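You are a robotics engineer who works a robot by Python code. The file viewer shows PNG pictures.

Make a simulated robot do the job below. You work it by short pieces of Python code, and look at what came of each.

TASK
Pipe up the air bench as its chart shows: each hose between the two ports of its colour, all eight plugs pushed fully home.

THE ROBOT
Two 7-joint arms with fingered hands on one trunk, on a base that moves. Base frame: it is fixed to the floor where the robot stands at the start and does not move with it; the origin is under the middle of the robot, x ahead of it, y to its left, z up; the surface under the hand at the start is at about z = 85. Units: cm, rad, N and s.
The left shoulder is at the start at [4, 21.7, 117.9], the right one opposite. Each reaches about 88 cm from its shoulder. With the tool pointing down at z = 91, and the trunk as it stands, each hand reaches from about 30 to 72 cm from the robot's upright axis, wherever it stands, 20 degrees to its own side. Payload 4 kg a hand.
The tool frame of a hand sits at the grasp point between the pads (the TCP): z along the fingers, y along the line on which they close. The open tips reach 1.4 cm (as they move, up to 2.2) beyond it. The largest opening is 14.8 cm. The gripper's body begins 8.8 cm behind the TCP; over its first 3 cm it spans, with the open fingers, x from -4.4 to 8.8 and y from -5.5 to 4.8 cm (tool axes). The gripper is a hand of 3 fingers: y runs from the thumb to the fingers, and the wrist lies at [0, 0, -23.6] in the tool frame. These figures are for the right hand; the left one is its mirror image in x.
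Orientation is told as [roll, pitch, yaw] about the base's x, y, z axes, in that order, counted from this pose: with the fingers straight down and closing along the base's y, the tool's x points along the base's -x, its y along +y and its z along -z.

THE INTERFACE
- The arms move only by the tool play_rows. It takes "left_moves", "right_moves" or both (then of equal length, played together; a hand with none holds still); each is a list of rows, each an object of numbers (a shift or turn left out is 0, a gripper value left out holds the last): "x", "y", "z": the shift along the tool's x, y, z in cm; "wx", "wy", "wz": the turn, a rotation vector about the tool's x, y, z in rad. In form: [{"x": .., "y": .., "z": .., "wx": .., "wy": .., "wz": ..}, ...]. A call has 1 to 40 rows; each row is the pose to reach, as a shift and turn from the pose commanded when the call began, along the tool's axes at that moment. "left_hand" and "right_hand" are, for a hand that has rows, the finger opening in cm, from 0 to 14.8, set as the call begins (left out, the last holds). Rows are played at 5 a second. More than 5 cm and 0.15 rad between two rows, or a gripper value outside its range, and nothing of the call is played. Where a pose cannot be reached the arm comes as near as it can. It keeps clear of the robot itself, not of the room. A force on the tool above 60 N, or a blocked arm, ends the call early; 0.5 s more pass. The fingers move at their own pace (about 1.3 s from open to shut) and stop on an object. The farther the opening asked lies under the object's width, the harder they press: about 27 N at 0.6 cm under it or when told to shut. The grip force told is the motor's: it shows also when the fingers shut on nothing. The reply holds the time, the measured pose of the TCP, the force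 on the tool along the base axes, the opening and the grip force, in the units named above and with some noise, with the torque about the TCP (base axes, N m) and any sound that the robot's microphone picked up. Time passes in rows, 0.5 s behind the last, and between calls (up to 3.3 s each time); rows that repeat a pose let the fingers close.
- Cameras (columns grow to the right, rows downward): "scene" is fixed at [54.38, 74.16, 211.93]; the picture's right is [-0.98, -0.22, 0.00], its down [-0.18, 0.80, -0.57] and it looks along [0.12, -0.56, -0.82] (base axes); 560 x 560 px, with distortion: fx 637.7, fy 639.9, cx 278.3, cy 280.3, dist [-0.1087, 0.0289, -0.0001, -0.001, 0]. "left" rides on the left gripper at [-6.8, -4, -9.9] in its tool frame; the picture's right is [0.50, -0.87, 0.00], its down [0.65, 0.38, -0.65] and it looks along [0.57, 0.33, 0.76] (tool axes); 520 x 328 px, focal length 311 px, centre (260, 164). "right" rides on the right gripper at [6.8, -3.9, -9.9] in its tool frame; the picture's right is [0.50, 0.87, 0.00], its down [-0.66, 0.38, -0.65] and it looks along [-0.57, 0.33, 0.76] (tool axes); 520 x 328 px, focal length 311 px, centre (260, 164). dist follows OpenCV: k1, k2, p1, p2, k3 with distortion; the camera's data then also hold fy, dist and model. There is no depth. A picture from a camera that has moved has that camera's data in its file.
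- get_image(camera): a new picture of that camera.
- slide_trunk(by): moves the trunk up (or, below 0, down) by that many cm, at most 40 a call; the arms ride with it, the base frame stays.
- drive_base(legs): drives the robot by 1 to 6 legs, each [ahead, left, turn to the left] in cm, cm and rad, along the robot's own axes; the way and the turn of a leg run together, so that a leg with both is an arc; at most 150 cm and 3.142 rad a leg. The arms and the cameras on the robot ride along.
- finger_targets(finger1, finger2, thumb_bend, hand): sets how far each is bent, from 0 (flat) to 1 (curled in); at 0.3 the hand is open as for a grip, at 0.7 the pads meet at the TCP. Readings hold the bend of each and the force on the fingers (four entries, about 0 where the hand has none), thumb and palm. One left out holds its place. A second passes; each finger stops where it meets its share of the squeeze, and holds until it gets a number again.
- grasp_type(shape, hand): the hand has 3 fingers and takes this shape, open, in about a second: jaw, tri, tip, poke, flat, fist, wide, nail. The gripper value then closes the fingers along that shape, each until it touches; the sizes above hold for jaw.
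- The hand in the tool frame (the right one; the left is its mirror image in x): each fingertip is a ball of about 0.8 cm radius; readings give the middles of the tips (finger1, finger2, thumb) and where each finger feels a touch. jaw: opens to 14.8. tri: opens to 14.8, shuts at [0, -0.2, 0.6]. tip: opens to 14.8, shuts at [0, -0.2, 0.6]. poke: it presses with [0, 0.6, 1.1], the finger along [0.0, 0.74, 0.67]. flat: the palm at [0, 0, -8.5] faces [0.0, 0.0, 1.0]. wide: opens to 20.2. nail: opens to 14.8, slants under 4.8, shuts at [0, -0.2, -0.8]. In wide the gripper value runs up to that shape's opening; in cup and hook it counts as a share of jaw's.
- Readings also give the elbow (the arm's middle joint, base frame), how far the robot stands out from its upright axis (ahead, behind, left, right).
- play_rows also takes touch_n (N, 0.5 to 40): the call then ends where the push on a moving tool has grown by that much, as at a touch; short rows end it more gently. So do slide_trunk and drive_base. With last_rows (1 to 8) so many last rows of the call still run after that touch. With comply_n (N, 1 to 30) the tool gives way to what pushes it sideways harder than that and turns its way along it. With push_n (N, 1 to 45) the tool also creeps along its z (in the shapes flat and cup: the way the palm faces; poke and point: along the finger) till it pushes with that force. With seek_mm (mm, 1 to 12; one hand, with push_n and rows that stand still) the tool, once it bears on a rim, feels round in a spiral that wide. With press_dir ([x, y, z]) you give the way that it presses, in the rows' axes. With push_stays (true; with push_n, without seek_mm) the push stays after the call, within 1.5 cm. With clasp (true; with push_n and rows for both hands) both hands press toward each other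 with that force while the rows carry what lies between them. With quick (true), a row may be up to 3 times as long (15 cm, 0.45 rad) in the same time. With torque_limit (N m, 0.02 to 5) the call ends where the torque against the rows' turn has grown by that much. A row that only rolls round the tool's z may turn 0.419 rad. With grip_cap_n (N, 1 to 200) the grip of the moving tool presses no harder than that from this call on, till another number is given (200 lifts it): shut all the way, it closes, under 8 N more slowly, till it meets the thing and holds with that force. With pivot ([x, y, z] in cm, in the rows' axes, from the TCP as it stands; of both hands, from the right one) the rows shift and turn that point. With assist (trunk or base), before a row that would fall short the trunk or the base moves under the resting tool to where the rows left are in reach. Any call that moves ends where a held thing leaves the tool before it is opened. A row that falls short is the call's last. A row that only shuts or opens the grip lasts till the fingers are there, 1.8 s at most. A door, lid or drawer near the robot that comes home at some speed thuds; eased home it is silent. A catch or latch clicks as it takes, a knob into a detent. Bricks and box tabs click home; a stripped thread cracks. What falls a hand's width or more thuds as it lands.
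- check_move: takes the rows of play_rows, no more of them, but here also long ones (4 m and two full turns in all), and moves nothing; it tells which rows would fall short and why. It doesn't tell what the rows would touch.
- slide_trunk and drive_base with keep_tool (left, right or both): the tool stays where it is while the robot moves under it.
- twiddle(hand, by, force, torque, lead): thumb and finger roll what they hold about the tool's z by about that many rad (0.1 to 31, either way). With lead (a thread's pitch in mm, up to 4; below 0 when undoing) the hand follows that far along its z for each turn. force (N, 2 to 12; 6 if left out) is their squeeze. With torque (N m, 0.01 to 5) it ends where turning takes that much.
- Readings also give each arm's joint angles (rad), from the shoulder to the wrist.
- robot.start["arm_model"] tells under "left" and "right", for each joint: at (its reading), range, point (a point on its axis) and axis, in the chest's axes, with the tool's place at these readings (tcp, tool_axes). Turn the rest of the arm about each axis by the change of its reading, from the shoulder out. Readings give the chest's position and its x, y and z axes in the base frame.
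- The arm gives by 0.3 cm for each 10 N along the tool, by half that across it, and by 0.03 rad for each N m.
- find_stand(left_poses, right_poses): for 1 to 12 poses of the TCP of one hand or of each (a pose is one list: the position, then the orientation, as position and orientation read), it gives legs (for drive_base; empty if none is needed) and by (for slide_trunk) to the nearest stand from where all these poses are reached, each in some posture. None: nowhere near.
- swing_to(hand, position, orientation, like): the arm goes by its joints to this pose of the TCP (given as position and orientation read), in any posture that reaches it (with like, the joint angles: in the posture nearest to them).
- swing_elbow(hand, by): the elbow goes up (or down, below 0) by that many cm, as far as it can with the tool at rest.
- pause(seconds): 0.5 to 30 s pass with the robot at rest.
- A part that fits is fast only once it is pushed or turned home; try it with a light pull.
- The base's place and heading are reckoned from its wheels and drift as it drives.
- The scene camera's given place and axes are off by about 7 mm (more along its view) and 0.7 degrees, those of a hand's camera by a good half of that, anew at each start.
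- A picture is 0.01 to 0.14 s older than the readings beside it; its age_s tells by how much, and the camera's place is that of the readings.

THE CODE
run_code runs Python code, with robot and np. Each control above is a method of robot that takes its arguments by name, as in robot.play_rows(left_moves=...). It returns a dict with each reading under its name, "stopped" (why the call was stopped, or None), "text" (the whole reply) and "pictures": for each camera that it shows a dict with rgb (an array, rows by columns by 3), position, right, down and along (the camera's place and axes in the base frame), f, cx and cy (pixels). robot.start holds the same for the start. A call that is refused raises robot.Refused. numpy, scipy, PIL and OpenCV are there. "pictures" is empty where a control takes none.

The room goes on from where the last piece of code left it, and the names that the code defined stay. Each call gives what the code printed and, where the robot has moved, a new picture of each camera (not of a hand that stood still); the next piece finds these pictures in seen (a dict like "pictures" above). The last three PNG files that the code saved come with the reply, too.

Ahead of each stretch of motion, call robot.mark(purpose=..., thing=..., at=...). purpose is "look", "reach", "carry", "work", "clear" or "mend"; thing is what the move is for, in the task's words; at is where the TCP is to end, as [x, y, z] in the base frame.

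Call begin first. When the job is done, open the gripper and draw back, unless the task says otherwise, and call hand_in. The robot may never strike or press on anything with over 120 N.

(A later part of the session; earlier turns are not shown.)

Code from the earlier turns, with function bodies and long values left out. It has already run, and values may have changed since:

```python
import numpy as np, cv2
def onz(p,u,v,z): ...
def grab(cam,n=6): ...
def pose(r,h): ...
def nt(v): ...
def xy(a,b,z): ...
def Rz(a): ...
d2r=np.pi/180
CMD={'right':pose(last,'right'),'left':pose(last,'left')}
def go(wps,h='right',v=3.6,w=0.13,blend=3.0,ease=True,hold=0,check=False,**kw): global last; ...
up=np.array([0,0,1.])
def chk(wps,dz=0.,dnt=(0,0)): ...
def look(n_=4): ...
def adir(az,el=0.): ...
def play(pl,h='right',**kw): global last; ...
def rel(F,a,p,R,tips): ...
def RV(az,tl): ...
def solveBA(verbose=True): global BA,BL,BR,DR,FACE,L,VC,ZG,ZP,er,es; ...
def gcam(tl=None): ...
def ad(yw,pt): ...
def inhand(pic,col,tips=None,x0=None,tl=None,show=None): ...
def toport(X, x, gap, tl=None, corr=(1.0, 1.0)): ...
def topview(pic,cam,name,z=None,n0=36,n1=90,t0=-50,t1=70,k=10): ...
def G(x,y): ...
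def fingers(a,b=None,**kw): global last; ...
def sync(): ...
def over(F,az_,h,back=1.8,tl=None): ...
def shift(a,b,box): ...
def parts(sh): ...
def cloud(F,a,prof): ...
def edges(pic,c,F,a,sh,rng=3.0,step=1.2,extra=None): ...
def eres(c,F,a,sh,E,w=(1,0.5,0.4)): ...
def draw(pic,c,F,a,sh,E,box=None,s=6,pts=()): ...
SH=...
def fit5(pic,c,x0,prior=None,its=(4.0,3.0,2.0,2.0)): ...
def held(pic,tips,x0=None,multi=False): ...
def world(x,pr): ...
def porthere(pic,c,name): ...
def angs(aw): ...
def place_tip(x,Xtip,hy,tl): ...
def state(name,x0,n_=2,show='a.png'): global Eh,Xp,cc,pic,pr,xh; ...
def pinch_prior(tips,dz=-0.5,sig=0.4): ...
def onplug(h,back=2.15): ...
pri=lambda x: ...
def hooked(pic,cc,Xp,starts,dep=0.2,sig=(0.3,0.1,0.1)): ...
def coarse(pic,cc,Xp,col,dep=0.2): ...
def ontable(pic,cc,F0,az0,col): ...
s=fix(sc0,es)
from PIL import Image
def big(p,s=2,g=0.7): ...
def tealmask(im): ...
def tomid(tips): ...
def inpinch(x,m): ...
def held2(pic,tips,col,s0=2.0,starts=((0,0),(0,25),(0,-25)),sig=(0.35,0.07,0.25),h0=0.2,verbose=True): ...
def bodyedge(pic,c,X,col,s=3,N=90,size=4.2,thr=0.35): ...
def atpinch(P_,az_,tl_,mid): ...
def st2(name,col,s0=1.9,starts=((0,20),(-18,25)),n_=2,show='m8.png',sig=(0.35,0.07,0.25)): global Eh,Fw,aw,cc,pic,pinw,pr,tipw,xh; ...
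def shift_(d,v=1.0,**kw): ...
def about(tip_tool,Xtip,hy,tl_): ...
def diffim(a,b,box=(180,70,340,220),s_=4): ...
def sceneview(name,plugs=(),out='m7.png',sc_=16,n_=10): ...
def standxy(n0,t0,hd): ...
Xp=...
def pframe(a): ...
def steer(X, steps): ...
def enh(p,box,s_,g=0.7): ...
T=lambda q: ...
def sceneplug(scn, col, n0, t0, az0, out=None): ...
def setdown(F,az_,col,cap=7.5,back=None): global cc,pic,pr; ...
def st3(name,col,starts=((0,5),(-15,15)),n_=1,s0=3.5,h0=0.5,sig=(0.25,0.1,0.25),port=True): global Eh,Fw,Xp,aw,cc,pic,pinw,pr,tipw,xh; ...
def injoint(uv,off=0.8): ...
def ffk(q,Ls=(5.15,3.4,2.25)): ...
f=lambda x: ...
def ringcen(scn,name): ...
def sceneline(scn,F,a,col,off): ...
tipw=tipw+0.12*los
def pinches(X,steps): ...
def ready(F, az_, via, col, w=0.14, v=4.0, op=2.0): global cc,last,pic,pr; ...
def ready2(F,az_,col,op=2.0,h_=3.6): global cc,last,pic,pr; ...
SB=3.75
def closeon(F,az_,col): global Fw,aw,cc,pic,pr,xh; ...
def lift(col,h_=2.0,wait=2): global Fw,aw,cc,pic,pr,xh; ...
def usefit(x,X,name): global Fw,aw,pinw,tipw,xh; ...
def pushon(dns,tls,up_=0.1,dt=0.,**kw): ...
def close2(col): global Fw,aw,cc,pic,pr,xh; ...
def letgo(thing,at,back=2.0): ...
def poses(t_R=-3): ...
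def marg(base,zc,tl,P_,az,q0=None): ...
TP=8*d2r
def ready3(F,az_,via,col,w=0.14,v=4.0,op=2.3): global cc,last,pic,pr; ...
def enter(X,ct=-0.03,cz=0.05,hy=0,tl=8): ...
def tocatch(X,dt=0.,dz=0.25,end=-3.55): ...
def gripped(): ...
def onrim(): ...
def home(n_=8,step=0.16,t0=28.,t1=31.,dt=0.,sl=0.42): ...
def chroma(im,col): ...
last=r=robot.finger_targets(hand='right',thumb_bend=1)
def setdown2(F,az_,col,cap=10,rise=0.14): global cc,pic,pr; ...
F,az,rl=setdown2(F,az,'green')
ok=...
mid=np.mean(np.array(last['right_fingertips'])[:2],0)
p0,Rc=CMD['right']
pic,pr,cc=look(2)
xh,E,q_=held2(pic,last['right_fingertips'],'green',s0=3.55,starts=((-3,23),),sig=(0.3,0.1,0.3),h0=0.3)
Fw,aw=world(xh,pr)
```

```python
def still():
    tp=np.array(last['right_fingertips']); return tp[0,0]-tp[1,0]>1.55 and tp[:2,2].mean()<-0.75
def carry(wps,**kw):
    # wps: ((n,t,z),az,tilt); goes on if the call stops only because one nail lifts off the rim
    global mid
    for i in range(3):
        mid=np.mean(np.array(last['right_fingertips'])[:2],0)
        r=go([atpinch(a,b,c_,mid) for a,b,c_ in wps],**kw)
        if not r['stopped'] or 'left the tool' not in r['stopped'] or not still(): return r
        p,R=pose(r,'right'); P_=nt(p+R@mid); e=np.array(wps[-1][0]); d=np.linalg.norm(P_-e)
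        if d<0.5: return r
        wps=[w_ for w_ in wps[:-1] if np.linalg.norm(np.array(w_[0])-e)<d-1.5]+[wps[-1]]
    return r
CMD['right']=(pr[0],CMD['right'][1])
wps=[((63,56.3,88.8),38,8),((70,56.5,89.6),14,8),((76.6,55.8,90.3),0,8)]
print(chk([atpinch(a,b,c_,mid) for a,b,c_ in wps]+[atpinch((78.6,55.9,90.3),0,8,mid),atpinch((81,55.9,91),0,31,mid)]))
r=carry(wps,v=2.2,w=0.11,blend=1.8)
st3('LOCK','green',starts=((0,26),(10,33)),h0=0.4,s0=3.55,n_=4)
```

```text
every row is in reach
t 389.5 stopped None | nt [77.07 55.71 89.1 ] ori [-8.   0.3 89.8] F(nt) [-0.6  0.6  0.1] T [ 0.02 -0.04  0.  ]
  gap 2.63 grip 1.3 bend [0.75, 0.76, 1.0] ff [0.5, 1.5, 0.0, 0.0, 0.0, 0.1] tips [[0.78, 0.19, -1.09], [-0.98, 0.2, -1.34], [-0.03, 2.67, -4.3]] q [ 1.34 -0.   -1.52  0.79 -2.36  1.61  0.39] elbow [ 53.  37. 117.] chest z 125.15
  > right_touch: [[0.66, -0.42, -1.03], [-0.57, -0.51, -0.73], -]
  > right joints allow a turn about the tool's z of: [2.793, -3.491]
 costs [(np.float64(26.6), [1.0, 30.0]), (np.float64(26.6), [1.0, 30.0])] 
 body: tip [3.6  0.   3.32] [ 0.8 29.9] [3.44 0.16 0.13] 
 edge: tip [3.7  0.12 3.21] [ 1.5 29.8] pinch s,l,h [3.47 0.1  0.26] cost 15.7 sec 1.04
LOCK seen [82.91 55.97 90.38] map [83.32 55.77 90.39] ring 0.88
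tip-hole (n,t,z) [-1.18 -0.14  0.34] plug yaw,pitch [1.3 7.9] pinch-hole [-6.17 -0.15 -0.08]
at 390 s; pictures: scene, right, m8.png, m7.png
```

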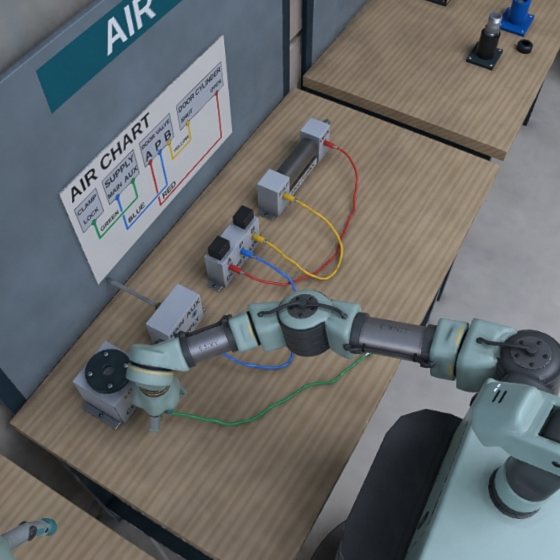

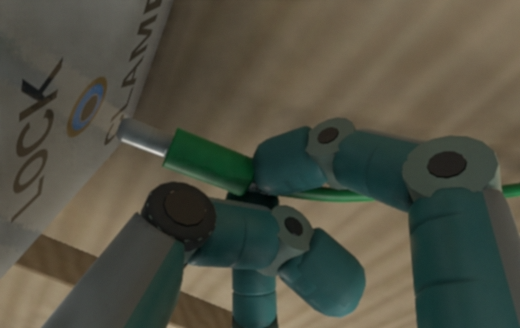

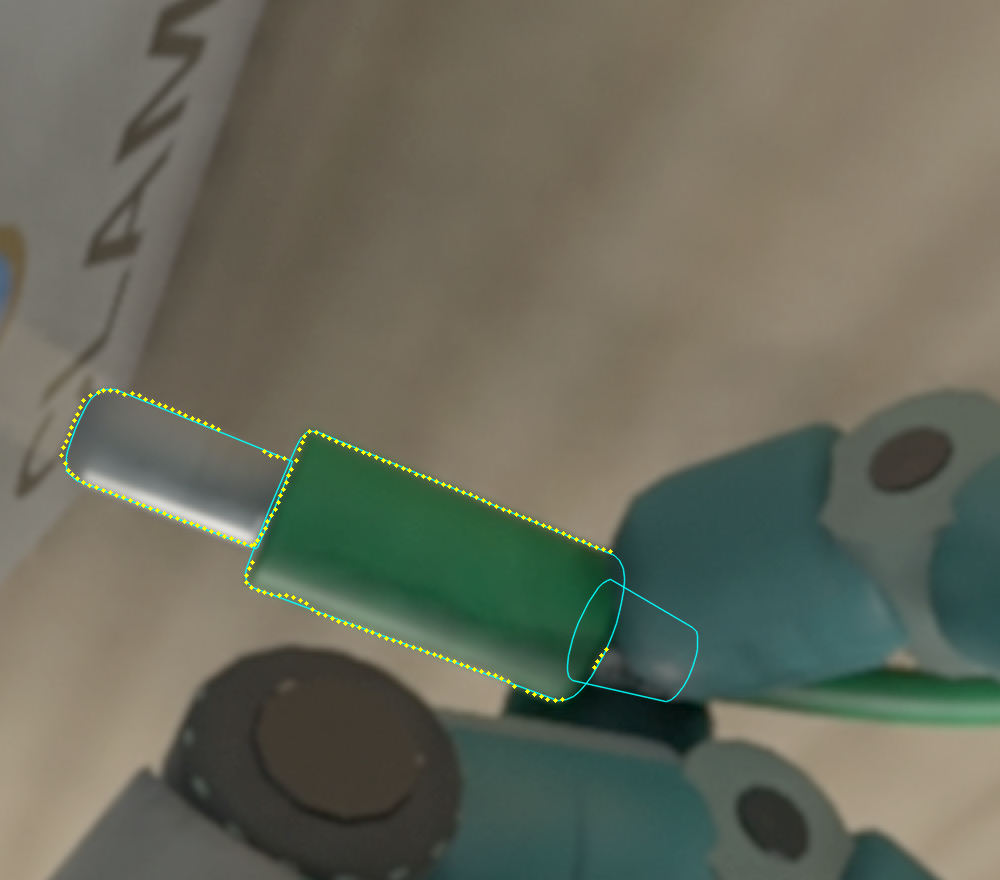

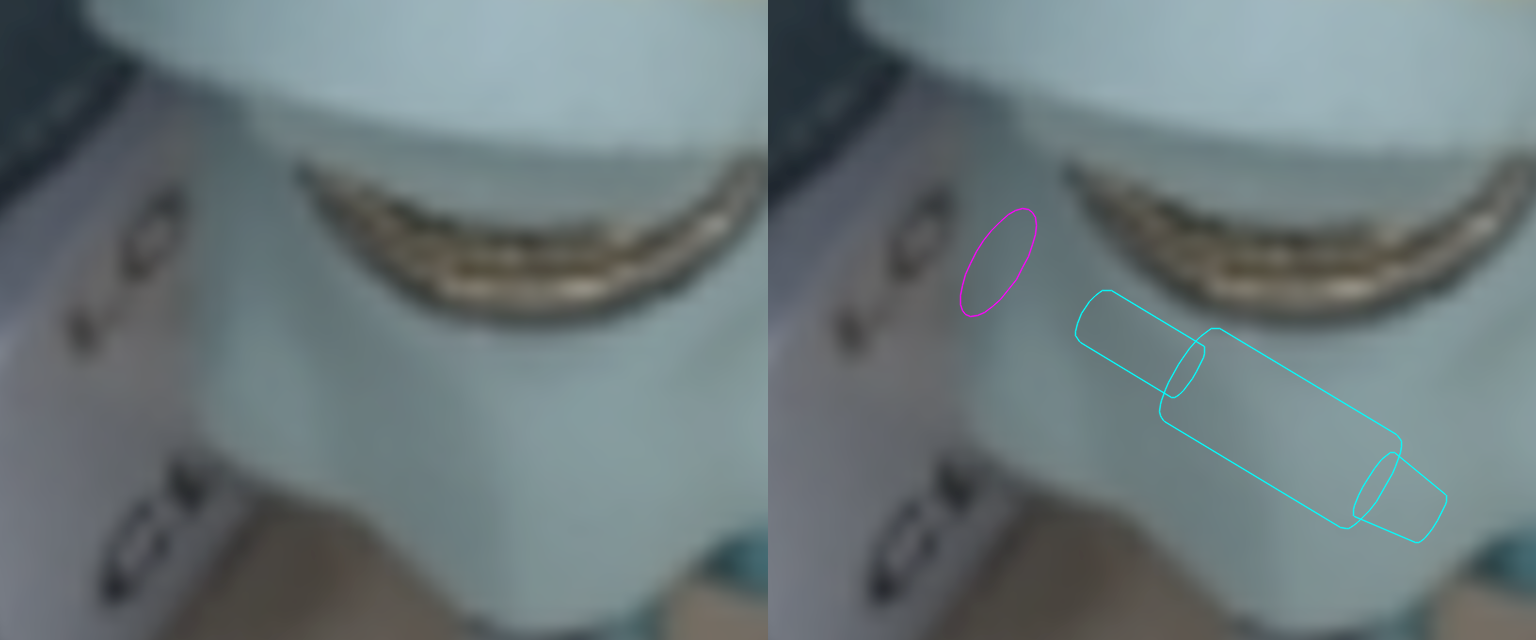

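```python
X=Xp.copy()
robot.mark(purpose='work',thing='green hose plug into CLAMP LOCK',at=list(np.round(atpinch((80.2,56,90.7),0,30,mid)[0],1)))
r=enter(X,ct=0.0,cz=0.03)
st3('LOCK','green',starts=((1,29),),h0=0.3,s0=3.5,n_=3,port=False); print(nt(pinw-X).round(2),nt(tipw-X).round(2))
```

```text
t 391.3 stopped None | nt [78.57 55.94 88.82] ori [-8.3  0.1 90. ] F(nt) [-1.5 -0.8  0. ] T [ 0.03 -0.   -0.03]
  gap 2.64 grip 1.0 bend [0.75, 0.76, 1.0] ff [1.4, 1.0, 0.1, 0.0, 0.1, 0.0] tips [[0.78, 0.19, -1.09], [-0.97, 0.29, -1.29], [-0.03, 2.67, -4.3]] q [ 1.34 -0.07 -1.51  0.62 -2.34  1.57  0.3 ] elbow [ 52.  39. 117.] chest z 125.15
  > right_touch: [[0.62, -0.46, -0.96], [-0.46, -0.41, -1.04], -]
  > right joints allow a turn about the tool's z of: [2.793, -3.316]
 costs [(np.float64(24.0), [1.0, 27.0])] 
 body: tip [ 3.62 -0.01  3.22] [ 1.5 27.2] [ 3.46  0.22 -0.03] 
 edge: tip [3.71 0.16 3.05] [ 2.1 27.7] pinch s,l,h [3.46 0.11 0.2 ] cost 11.5 sec 0.69
tip-hole (n,t,z) [-0.16  0.32 -0.08] plug yaw,pitch [1.9 6. ] pinch-hole [-5.14  0.26 -0.41]
[-4.72  0.07 -0.4 ] [ 0.26  0.13 -0.08]
at 391 s; pictures: scene, right, m8.png, m7.png
```

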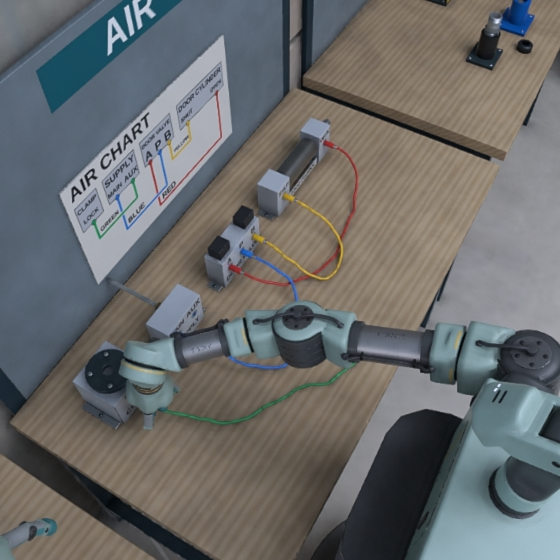

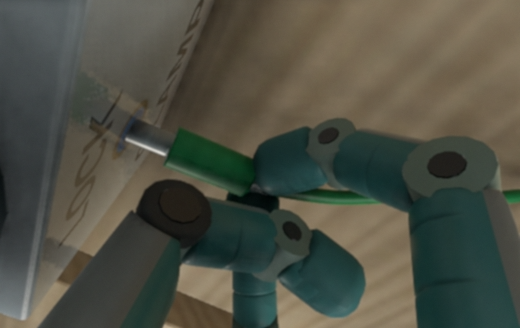

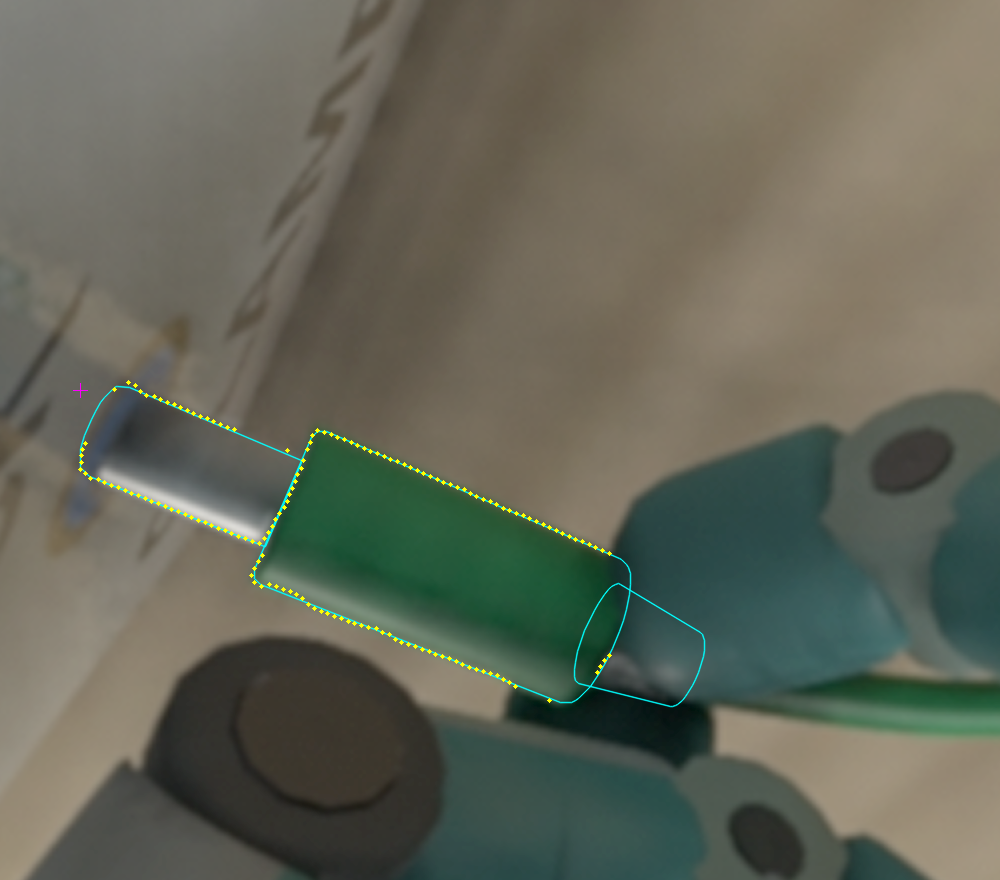

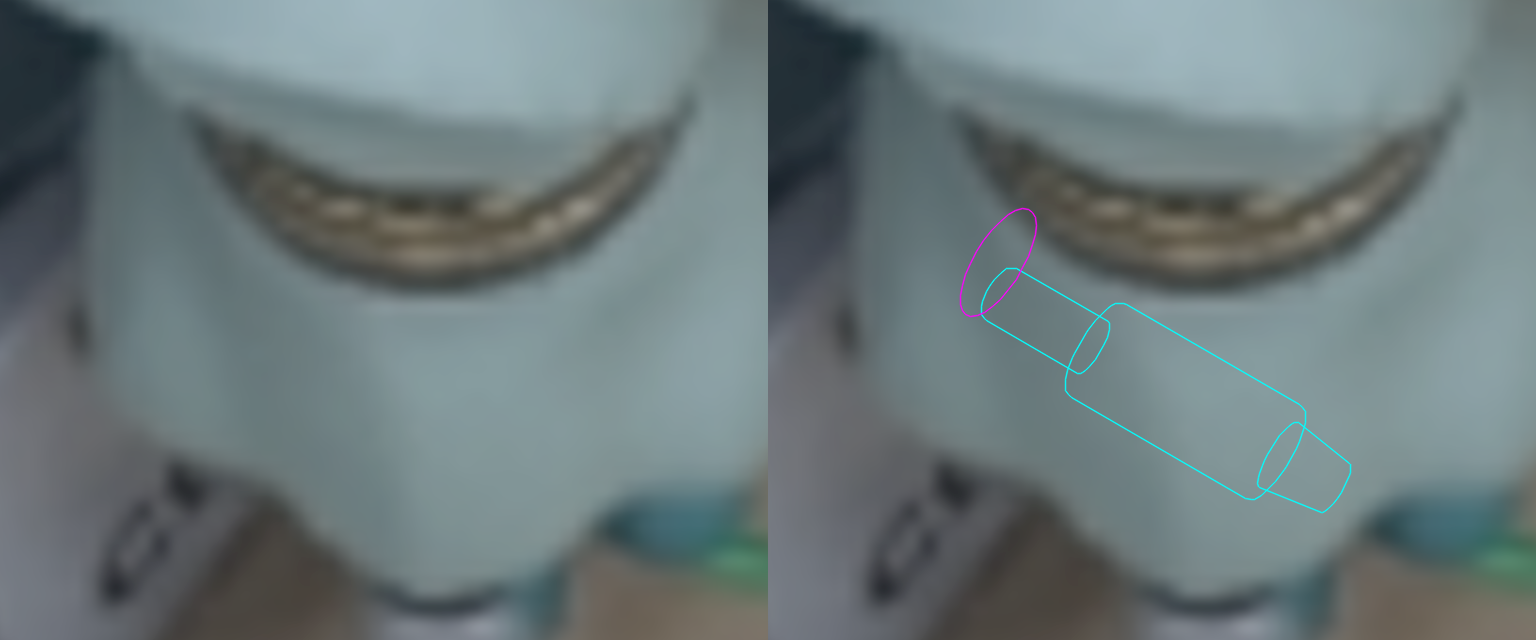

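```python
r=tocatch(X,0.12,0.22,end=-3.5)
st3('LOCK','green',starts=((0,3),),h0=0.1,s0=3.6,n_=3,port=False); print(nt(pinw-X).round(2),nt(tipw-X).round(2))
```

```text
t 393.7 stopped None | nt [79.87 55.78 89.67] ori [-27.6  -0.1  90.1] F(nt) [-6.4  0.4 -1.7] T [0.01 0.03 0.03]
  gap 2.44 grip 6.1 bend [0.74, 0.75, 1.0] ff [5.5, 5.7, 0.0, 0.0, 0.0, 0.0] tips [[0.9, 0.49, -1.03], [-0.93, 0.58, -1.2], [0.0, 2.8, -4.12]] q [ 1.35  0.1  -1.68  1.11 -2.57  1.37  0.84] elbow [ 53.  33. 117.] chest z 125.19
  > right_touch: [[0.55, -0.13, -0.39], [-0.53, 0.01, -0.59], -]
  > right joints allow a turn about the tool's z of: [2.269, -4.189]
 costs [(np.float64(12.3), [2.0, 3.0])] 
 body: tip [4.13 0.19 0.89] [1.8 2.7] [ 3.62 -0.01  0.05] 
 edge: tip [4.14 0.19 0.9 ] [1.4 3.6] pinch s,l,h [ 3.64 -0.04  0.12] cost 7.2 sec 0.48
tip-hole (n,t,z) [ 0.73  0.21 -0.02] plug yaw,pitch [1.5 1.2] pinch-hole [-4.43  0.03 -0.01]
[-4.02 -0.16 -0.  ] [ 1.14  0.02 -0.02]
at 394 s; pictures: scene, right, m8.png, m7.png
```

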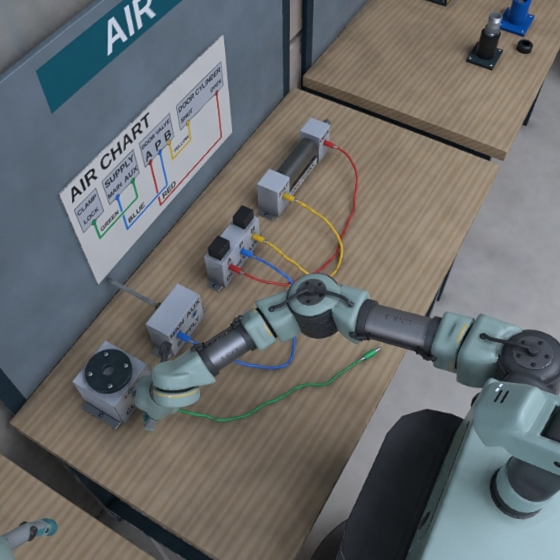

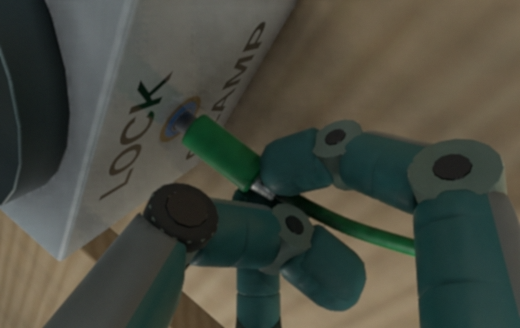

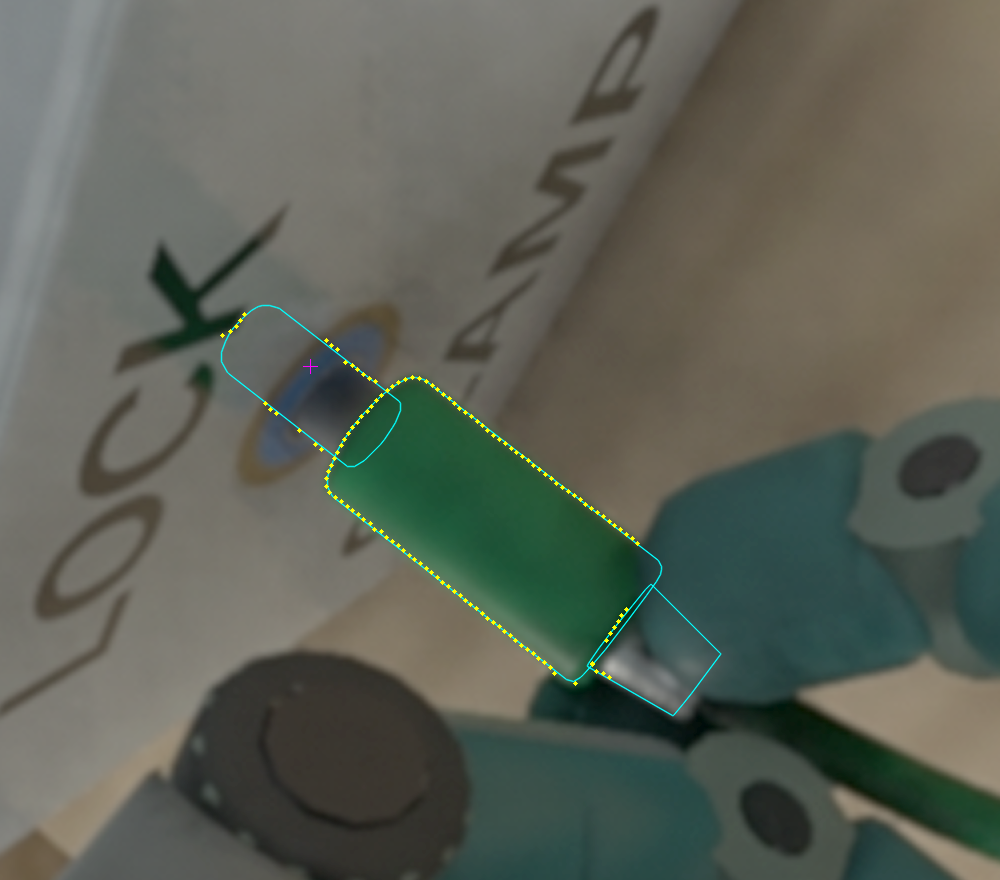

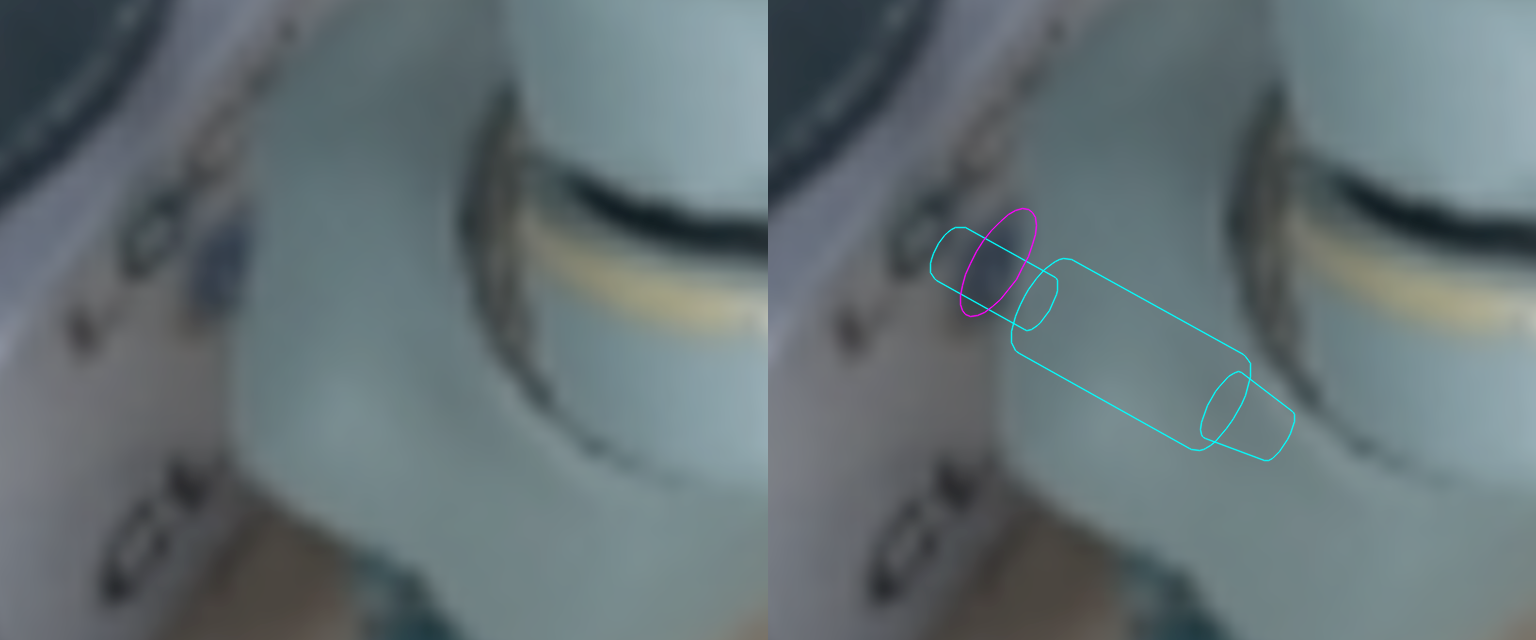

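```python
r=home(n_=7,dt=0.04,sl=0.4)
st3('LOCK','green',starts=((0,0),),h0=0.1,s0=3.5,n_=3,port=False); print(nt(pinw-X).round(2),nt(tipw-X).round(2))
```

```text
t 394.5 stopped None | nt [79.71 56.04 89.89] ori [-27.7  -0.2  90.1] F(nt) [-11.    0.2   1.6] T [ 0.   -0.01  0.03]
  gap 2.55 grip 6.0 bend [0.73, 0.74, 1.0] ff [5.0, 5.7, 0.1, 0.1, 0.1, 0.0] tips [[0.9, 0.61, -0.71], [-0.88, 0.52, -0.83], [0.0, 2.82, -3.87]] q [ 1.35  0.1  -1.68  1.11 -2.56  1.37  0.84] elbow [ 54.  33. 117.] chest z 125.15
  > right_mean force: [-8.87, 2.76, 0.81]
  > right_touch: [[0.73, -0.05, -0.42], [-0.44, 0.01, -0.16], -]
t 396.3 stopped None | nt [80.29 56.07 90.24] ori [-30.3  -0.1  90.1] F(nt) [-21.1  -1.6   0. ] T [ 0.01  0.06 -0.03]
  gap 2.48 grip 9.4 bend [0.72, 0.73, 1.0] ff [10.5, 8.7, 0.1, 0.0, 0.1, 0.0] tips [[0.85, 0.87, -0.46], [-0.7, 0.92, -0.73], [0.0, 2.82, -3.87]] q [ 1.37  0.09 -1.72  1.11 -2.57  1.33  0.9 ] elbow [ 53.  33. 118.] chest z 125.24
  > right_touch: [[0.74, 0.51, -0.25], [-0.33, 0.54, -0.08], -]
  > right joints allow a turn about the tool's z of: [2.269, -4.189]
 costs [(np.float64(8.5), [2.0, -1.0])] 
 body: tip [ 3.91 -0.    0.01] [ 1.7 -0.9] [ 3.46  0.08 -0.02] 
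 edge: tip [ 3.92 -0.03  0.06] [0.9 1. ] pinch s,l,h [3.47 0.03 0.09] cost 7.0 sec 0.8
tip-hole (n,t,z) [ 0.87  0.27 -0.09] plug yaw,pitch [1.  1.3] pinch-hole [-4.12  0.22 -0.11]
[-3.71  0.02 -0.1 ] [ 1.29  0.07 -0.08]
at 396 s; pictures: scene, right, m8.png, m7.png
```

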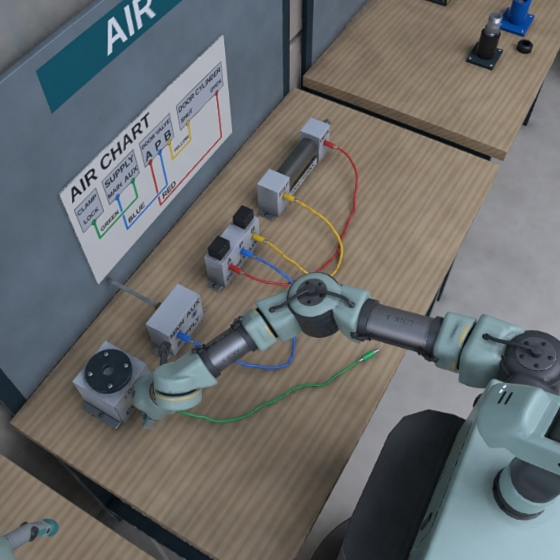

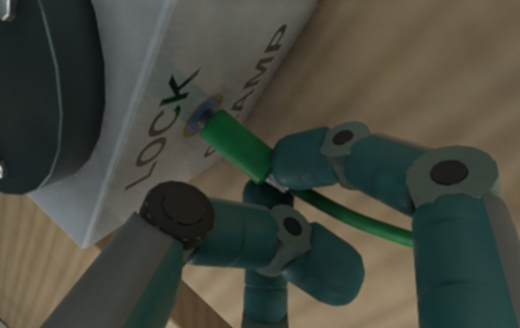

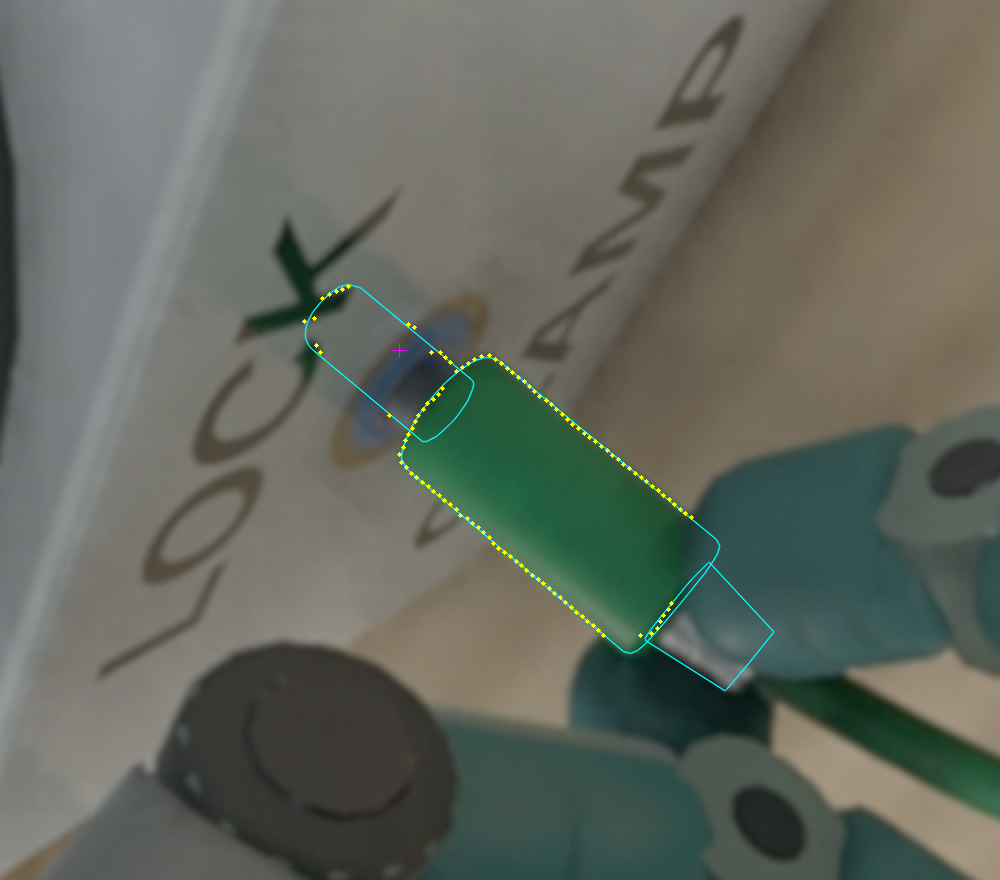

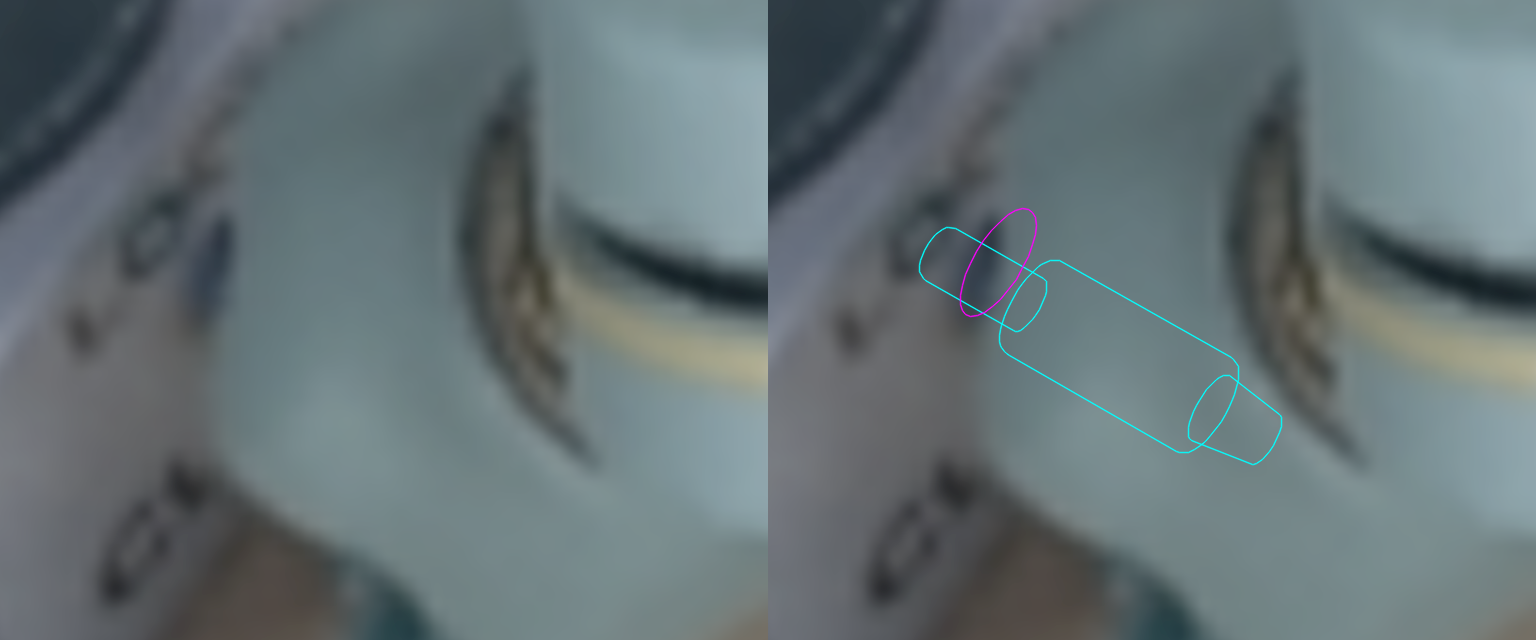

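```python
p0,Rc=CMD['right']
r=play([(p0+xy(a,-0.2*a,0.4*a),Rc) for a in (0.14,0.28,0.42,0.55)])
st3('LOCK','green',starts=((0,0),),h0=0.1,s0=3.5,n_=3,port=False); print(nt(pinw-X).round(2),nt(tipw-X).round(2))
```

```text
t 397.5 stopped None | nt [80.74 56.03 90.34] ori [-30.2  -0.2  90.3] F(nt) [-22.5   0.6   0.3] T [ 0.04  0.07 -0.03]
  gap 2.38 grip 11.1 bend [0.72, 0.73, 1.0] ff [11.2, 10.8, 0.1, 0.1, 0.1, 0.0] tips [[0.87, 1.02, -0.49], [-0.73, 0.92, -0.65], [0.0, 2.82, -3.87]] q [ 1.37  0.09 -1.71  1.09 -2.56  1.32  0.88] elbow [ 53.  34. 118.] chest z 125.25
  > right_touch: [[0.79, 0.53, -0.25], [-0.4, 0.65, -0.21], -]
  > right joints allow a turn about the tool's z of: [2.269, -4.189]
  > heard: snap
 costs [(np.float64(4.0), [2.0, -3.0])] 
 body: tip [ 3.84  0.15 -0.28] [ 2.3 -2.8] [ 3.45 -0.02  0.04] 
 edge: tip [ 3.86  0.03 -0.1 ] [0.7 0. ] pinch s,l,h [ 3.45 -0.04  0.11] cost 3.5 sec 0.58
tip-hole (n,t,z) [ 1.27  0.28 -0.11] plug yaw,pitch [0.9 0.2] pinch-hole [-3.71  0.16 -0.02]
[-3.29 -0.03 -0.01] [ 1.69  0.09 -0.1 ]
at 398 s; pictures: scene, right, m8.png, m7.png
```

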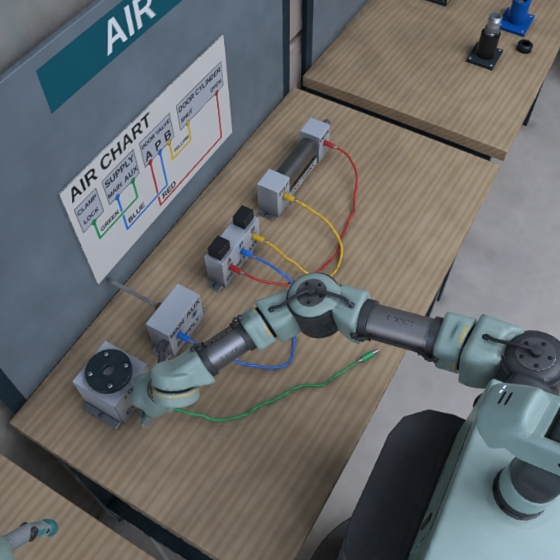

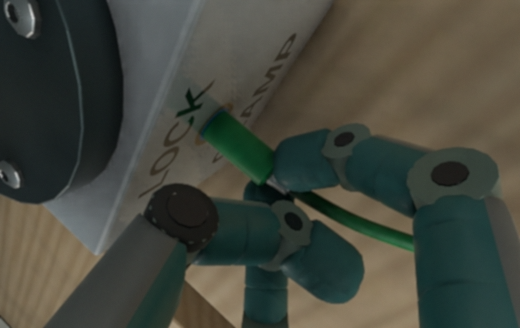

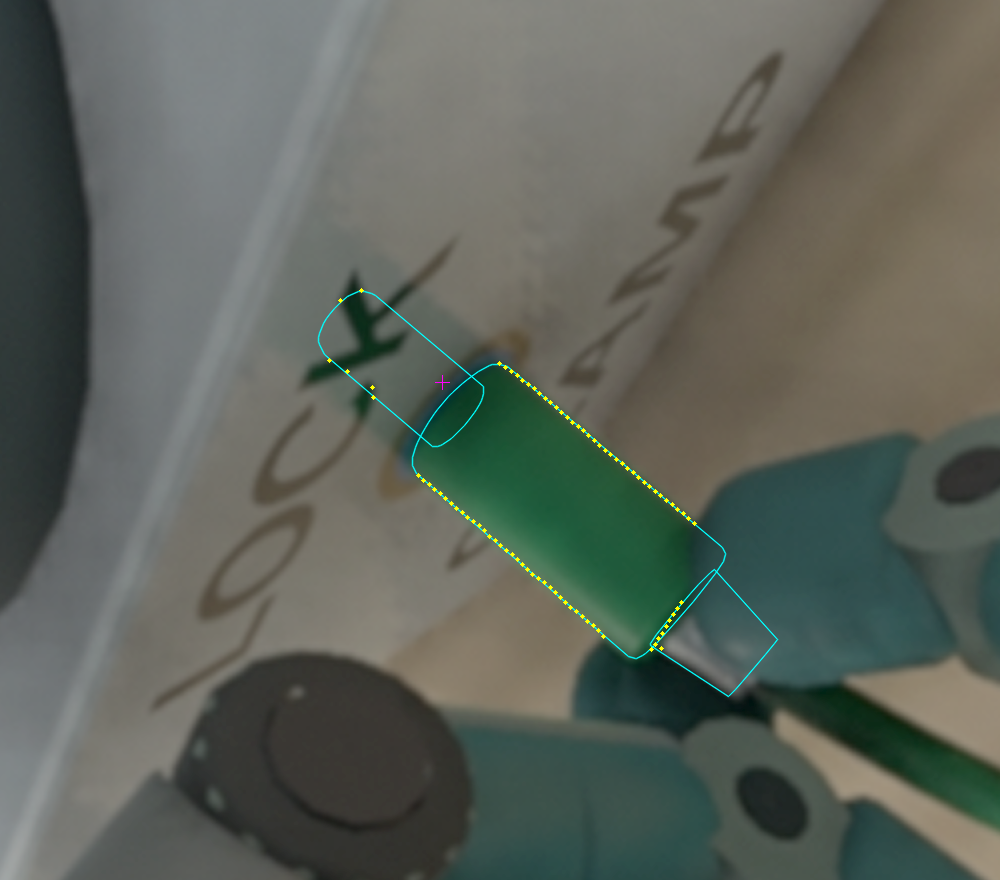

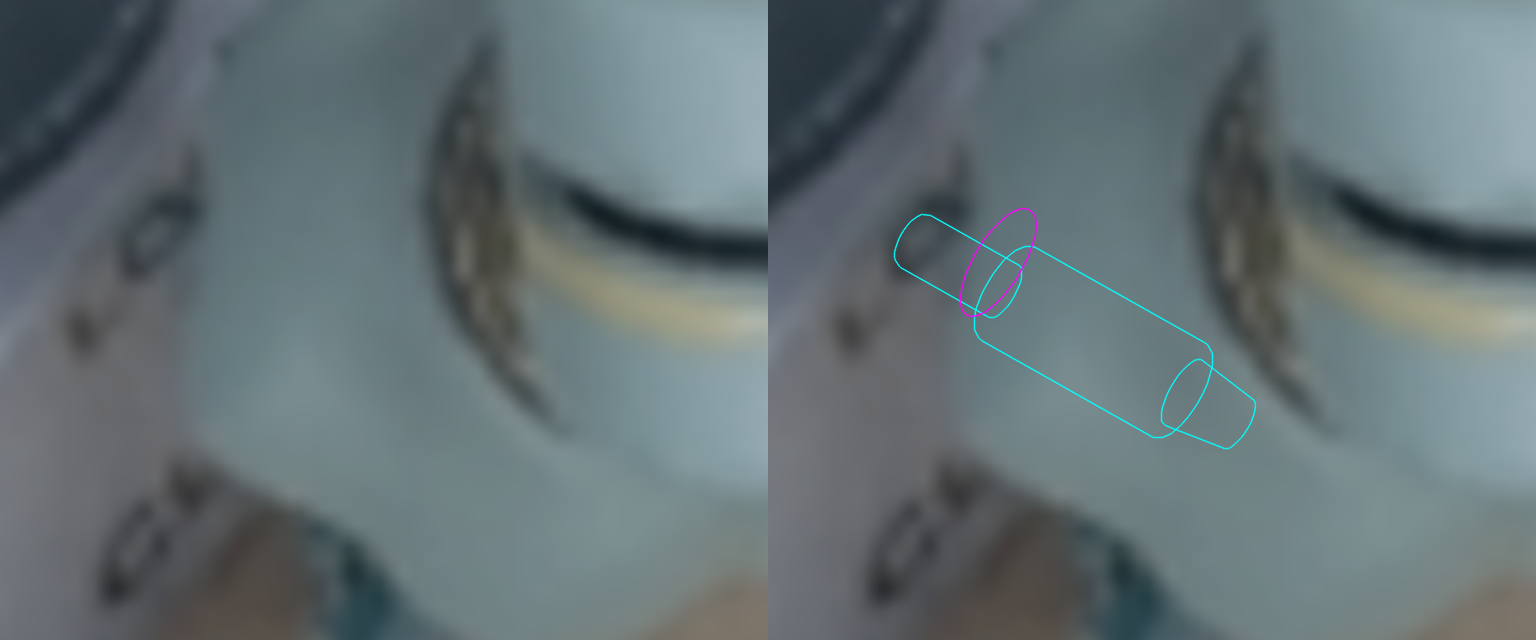

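```python
letgo('green hose plug in CLAMP LOCK',xy(76,56,95),back=2.1)
scn,_=grab('scene',10); topview(scn,s,'m6.png')
pic,pr,cc=look(3); Image.fromarray(pic['rgb']).resize((1040,656),Image.LANCZOS).save('m8.png')
c0=nt(onz(s,369,354.5,ZG)); print(c0)
Fg,azg=sceneplug(scn,'green',c0[0],c0[1],-130*d2r); Fg=Fg+xy(-0.15,0.15,0); print(nt(Fg))
p0,Rc=CMD['right']
ex=[(p0+xy(-1.2,0,1.2),Rc),(p0+xy(-3.5,-1.0,5.5),RV(-6*d2r,26*d2r))]
via=[(xy(60,36,96),RV(-72*d2r,14*d2r))]
print(chk(ex+via+[over(Fg,azg,3.8,SB,TP),over(Fg,azg,0,SB,TP)]))
```

```text
t 399.1 stopped None | nt [79.78 55.88 90.22] ori [-31.    0.1  90.1] F(nt) [1.6 0.9 0.1] T [0.01 0.03 0.01]
  gap 3.02 grip 2.9 bend [0.73, 0.73, 1.0] ff [1.4, 5.1, 0.0, 0.0, 0.0, 0.0] tips [[0.72, 0.26, -0.36], [-0.97, 0.22, -0.58], [-0.02, 2.73, -4.1]] q [ 1.38  0.12 -1.73  1.19 -2.61  1.35  0.95] elbow [ 53.  32. 118.] chest z 125.34
  > right_touch: [[0.51, -0.3, 0.2], [-0.78, -0.27, 0.14], -]
  > right joints allow a turn about the tool's z of: [2.269, -4.363]
t 400.4 stopped None | nt [79.67 55.78 90.16] ori [-30.9   0.1  90.1] F(nt) [0.3 0.2 0.1] T [ 0.01 -0.03  0.01]
  gap 3.74 grip 0.0 bend [0.6, 0.6, 1.0] ff [0.0, 0.1, 0.0, 0.1, 0.0, 0.1] tips [[2.32, 1.27, 0.59], [-2.33, 1.3, 0.57], [-0.02, 2.75, -3.95]] q [ 1.38  0.12 -1.73  1.19 -2.61  1.35  0.95] elbow [ 53.  32. 118.] chest z 125.34
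  > right_mean force: [-0.01, 0.07, 0.16]
[45.671 21.296 85.684]
green centre [46.01 21.73 85.68] az -118.1
[45.181 20.605 85.684]
every row is in reach
at 400 s; pictures: scene, right, m6.png, m8.png
```

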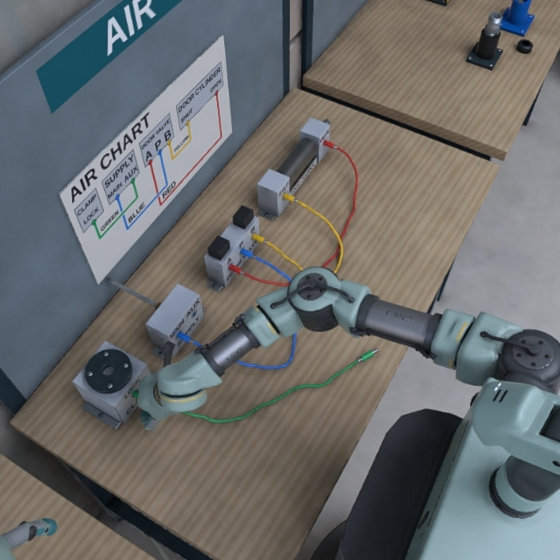

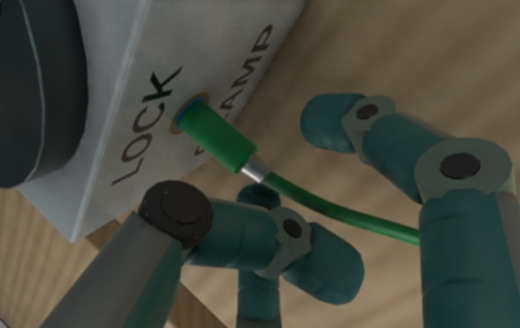

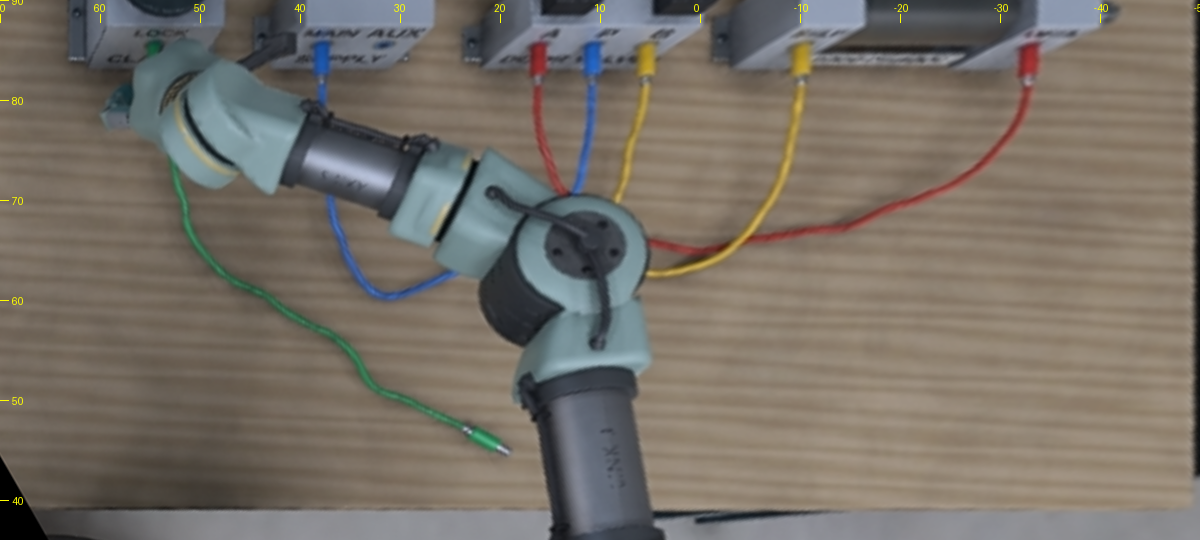

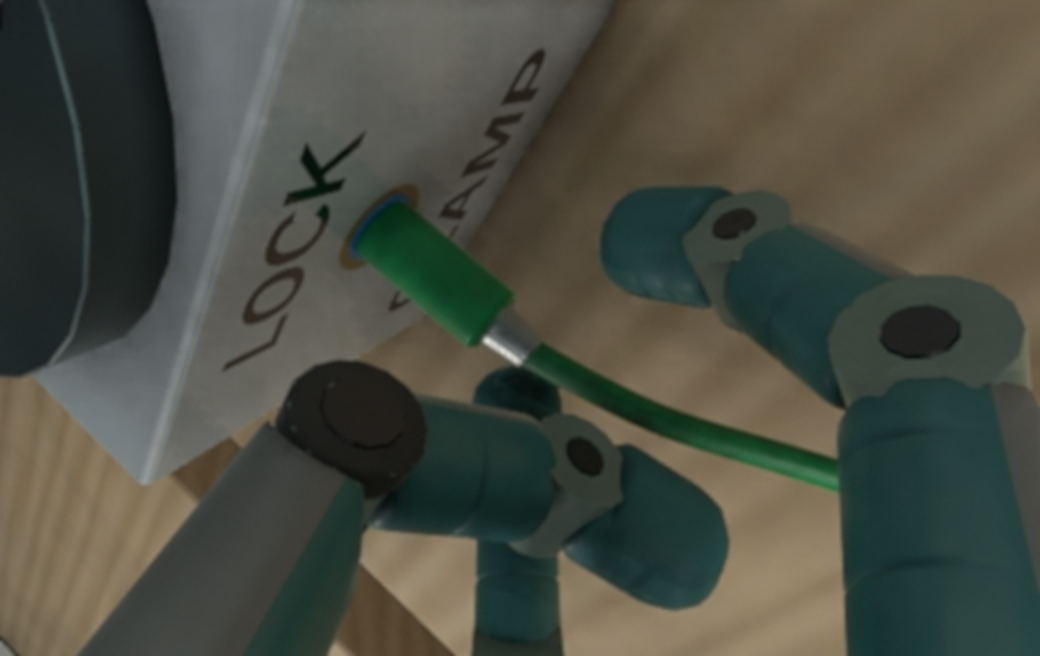

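```python
azg=-120*d2r
robot.mark(purpose='reach',thing='green hose plug for SUPPLY AUX',at=list(np.round(over(Fg,azg,0,SB,TP)[0],1)))
r=go(ex,v=2.4,w=0.1,blend=1.5)
if not r['stopped']:
    o_=ready3(Fg,azg,via,'green',op=1.8)
    if o_: F,az=o_
```

```text
t 402.0 stopped None | nt [76.05 54.86 95.71] ori [-26.2  -0.2  84. ] F(nt) [0.7 0.7 0.2] T [ 0.   -0.01 -0.02]
  gap 3.7 grip 0.1 bend [0.6, 0.6, 1.0] ff [0.1, 0.0, 0.0, 0.0, 0.0, 0.1] tips [[2.32, 1.27, 0.59], [-2.33, 1.3, 0.57], [-0.02, 2.82, -3.87]] q [ 1.5   0.17 -1.72  1.37 -2.54  1.57  1.  ] elbow [ 54.  31. 122.] chest z 125.34
  > right joints allow a turn about the tool's z of: [2.269, -4.363]
t 406.5 stopped None | nt [46.45 23.07 89.07] ori [ -8.   -0.1 -30. ] F(nt) [-0.3  0.3  0.5] T [-0.04  0.01  0.01]
  gap 1.69 grip 0.0 bend [0.71, 0.71, 0.58] ff [0.0, 0.1, 0.1, 0.0, 0.0, 0.1] tips [[1.49, 0.82, -0.82], [-1.48, 0.93, -0.78], [-0.01, -1.63, -0.77]] q [ 1.05  1.13 -1.41  2.28 -2.58  1.97  2.65] elbow [ 35.   1. 116.] chest z 125.02
  > right joints allow a turn about the tool's z of: [0.698, -6.109]
t 407.9 stopped None | nt [46.45 23.08 89.07] ori [ -8.   -0.1 -30. ] F(nt) [-0.6  0.   1.4] T [0.   0.   0.01]
  gap 2.47 grip 0.1 bend [0.71, 0.71, 1.0] ff [0.1, 0.0, 0.0, 0.0, 0.0, 0.0] tips [[1.49, 0.82, -0.82], [-1.48, 0.93, -0.78], [0.0, 2.71, -3.97]] q [ 1.05  1.13 -1.41  2.28 -2.58  1.97  2.65] elbow [ 35.   1. 116.] chest z 125.02
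  > right_mean force: [0.21, 0.02, -0.21]
plug front [45.2  20.34 85.68] az -118.7 res 0.27
 edge fit [45.32 20.3  85.47] -118.8 0.27
[[-3.96 -1.81  4.1 ]
 [-4.    1.16  4.05]
 [-6.24 -0.27  6.96]]
at 408 s; pictures: scene, right, m8.png
```

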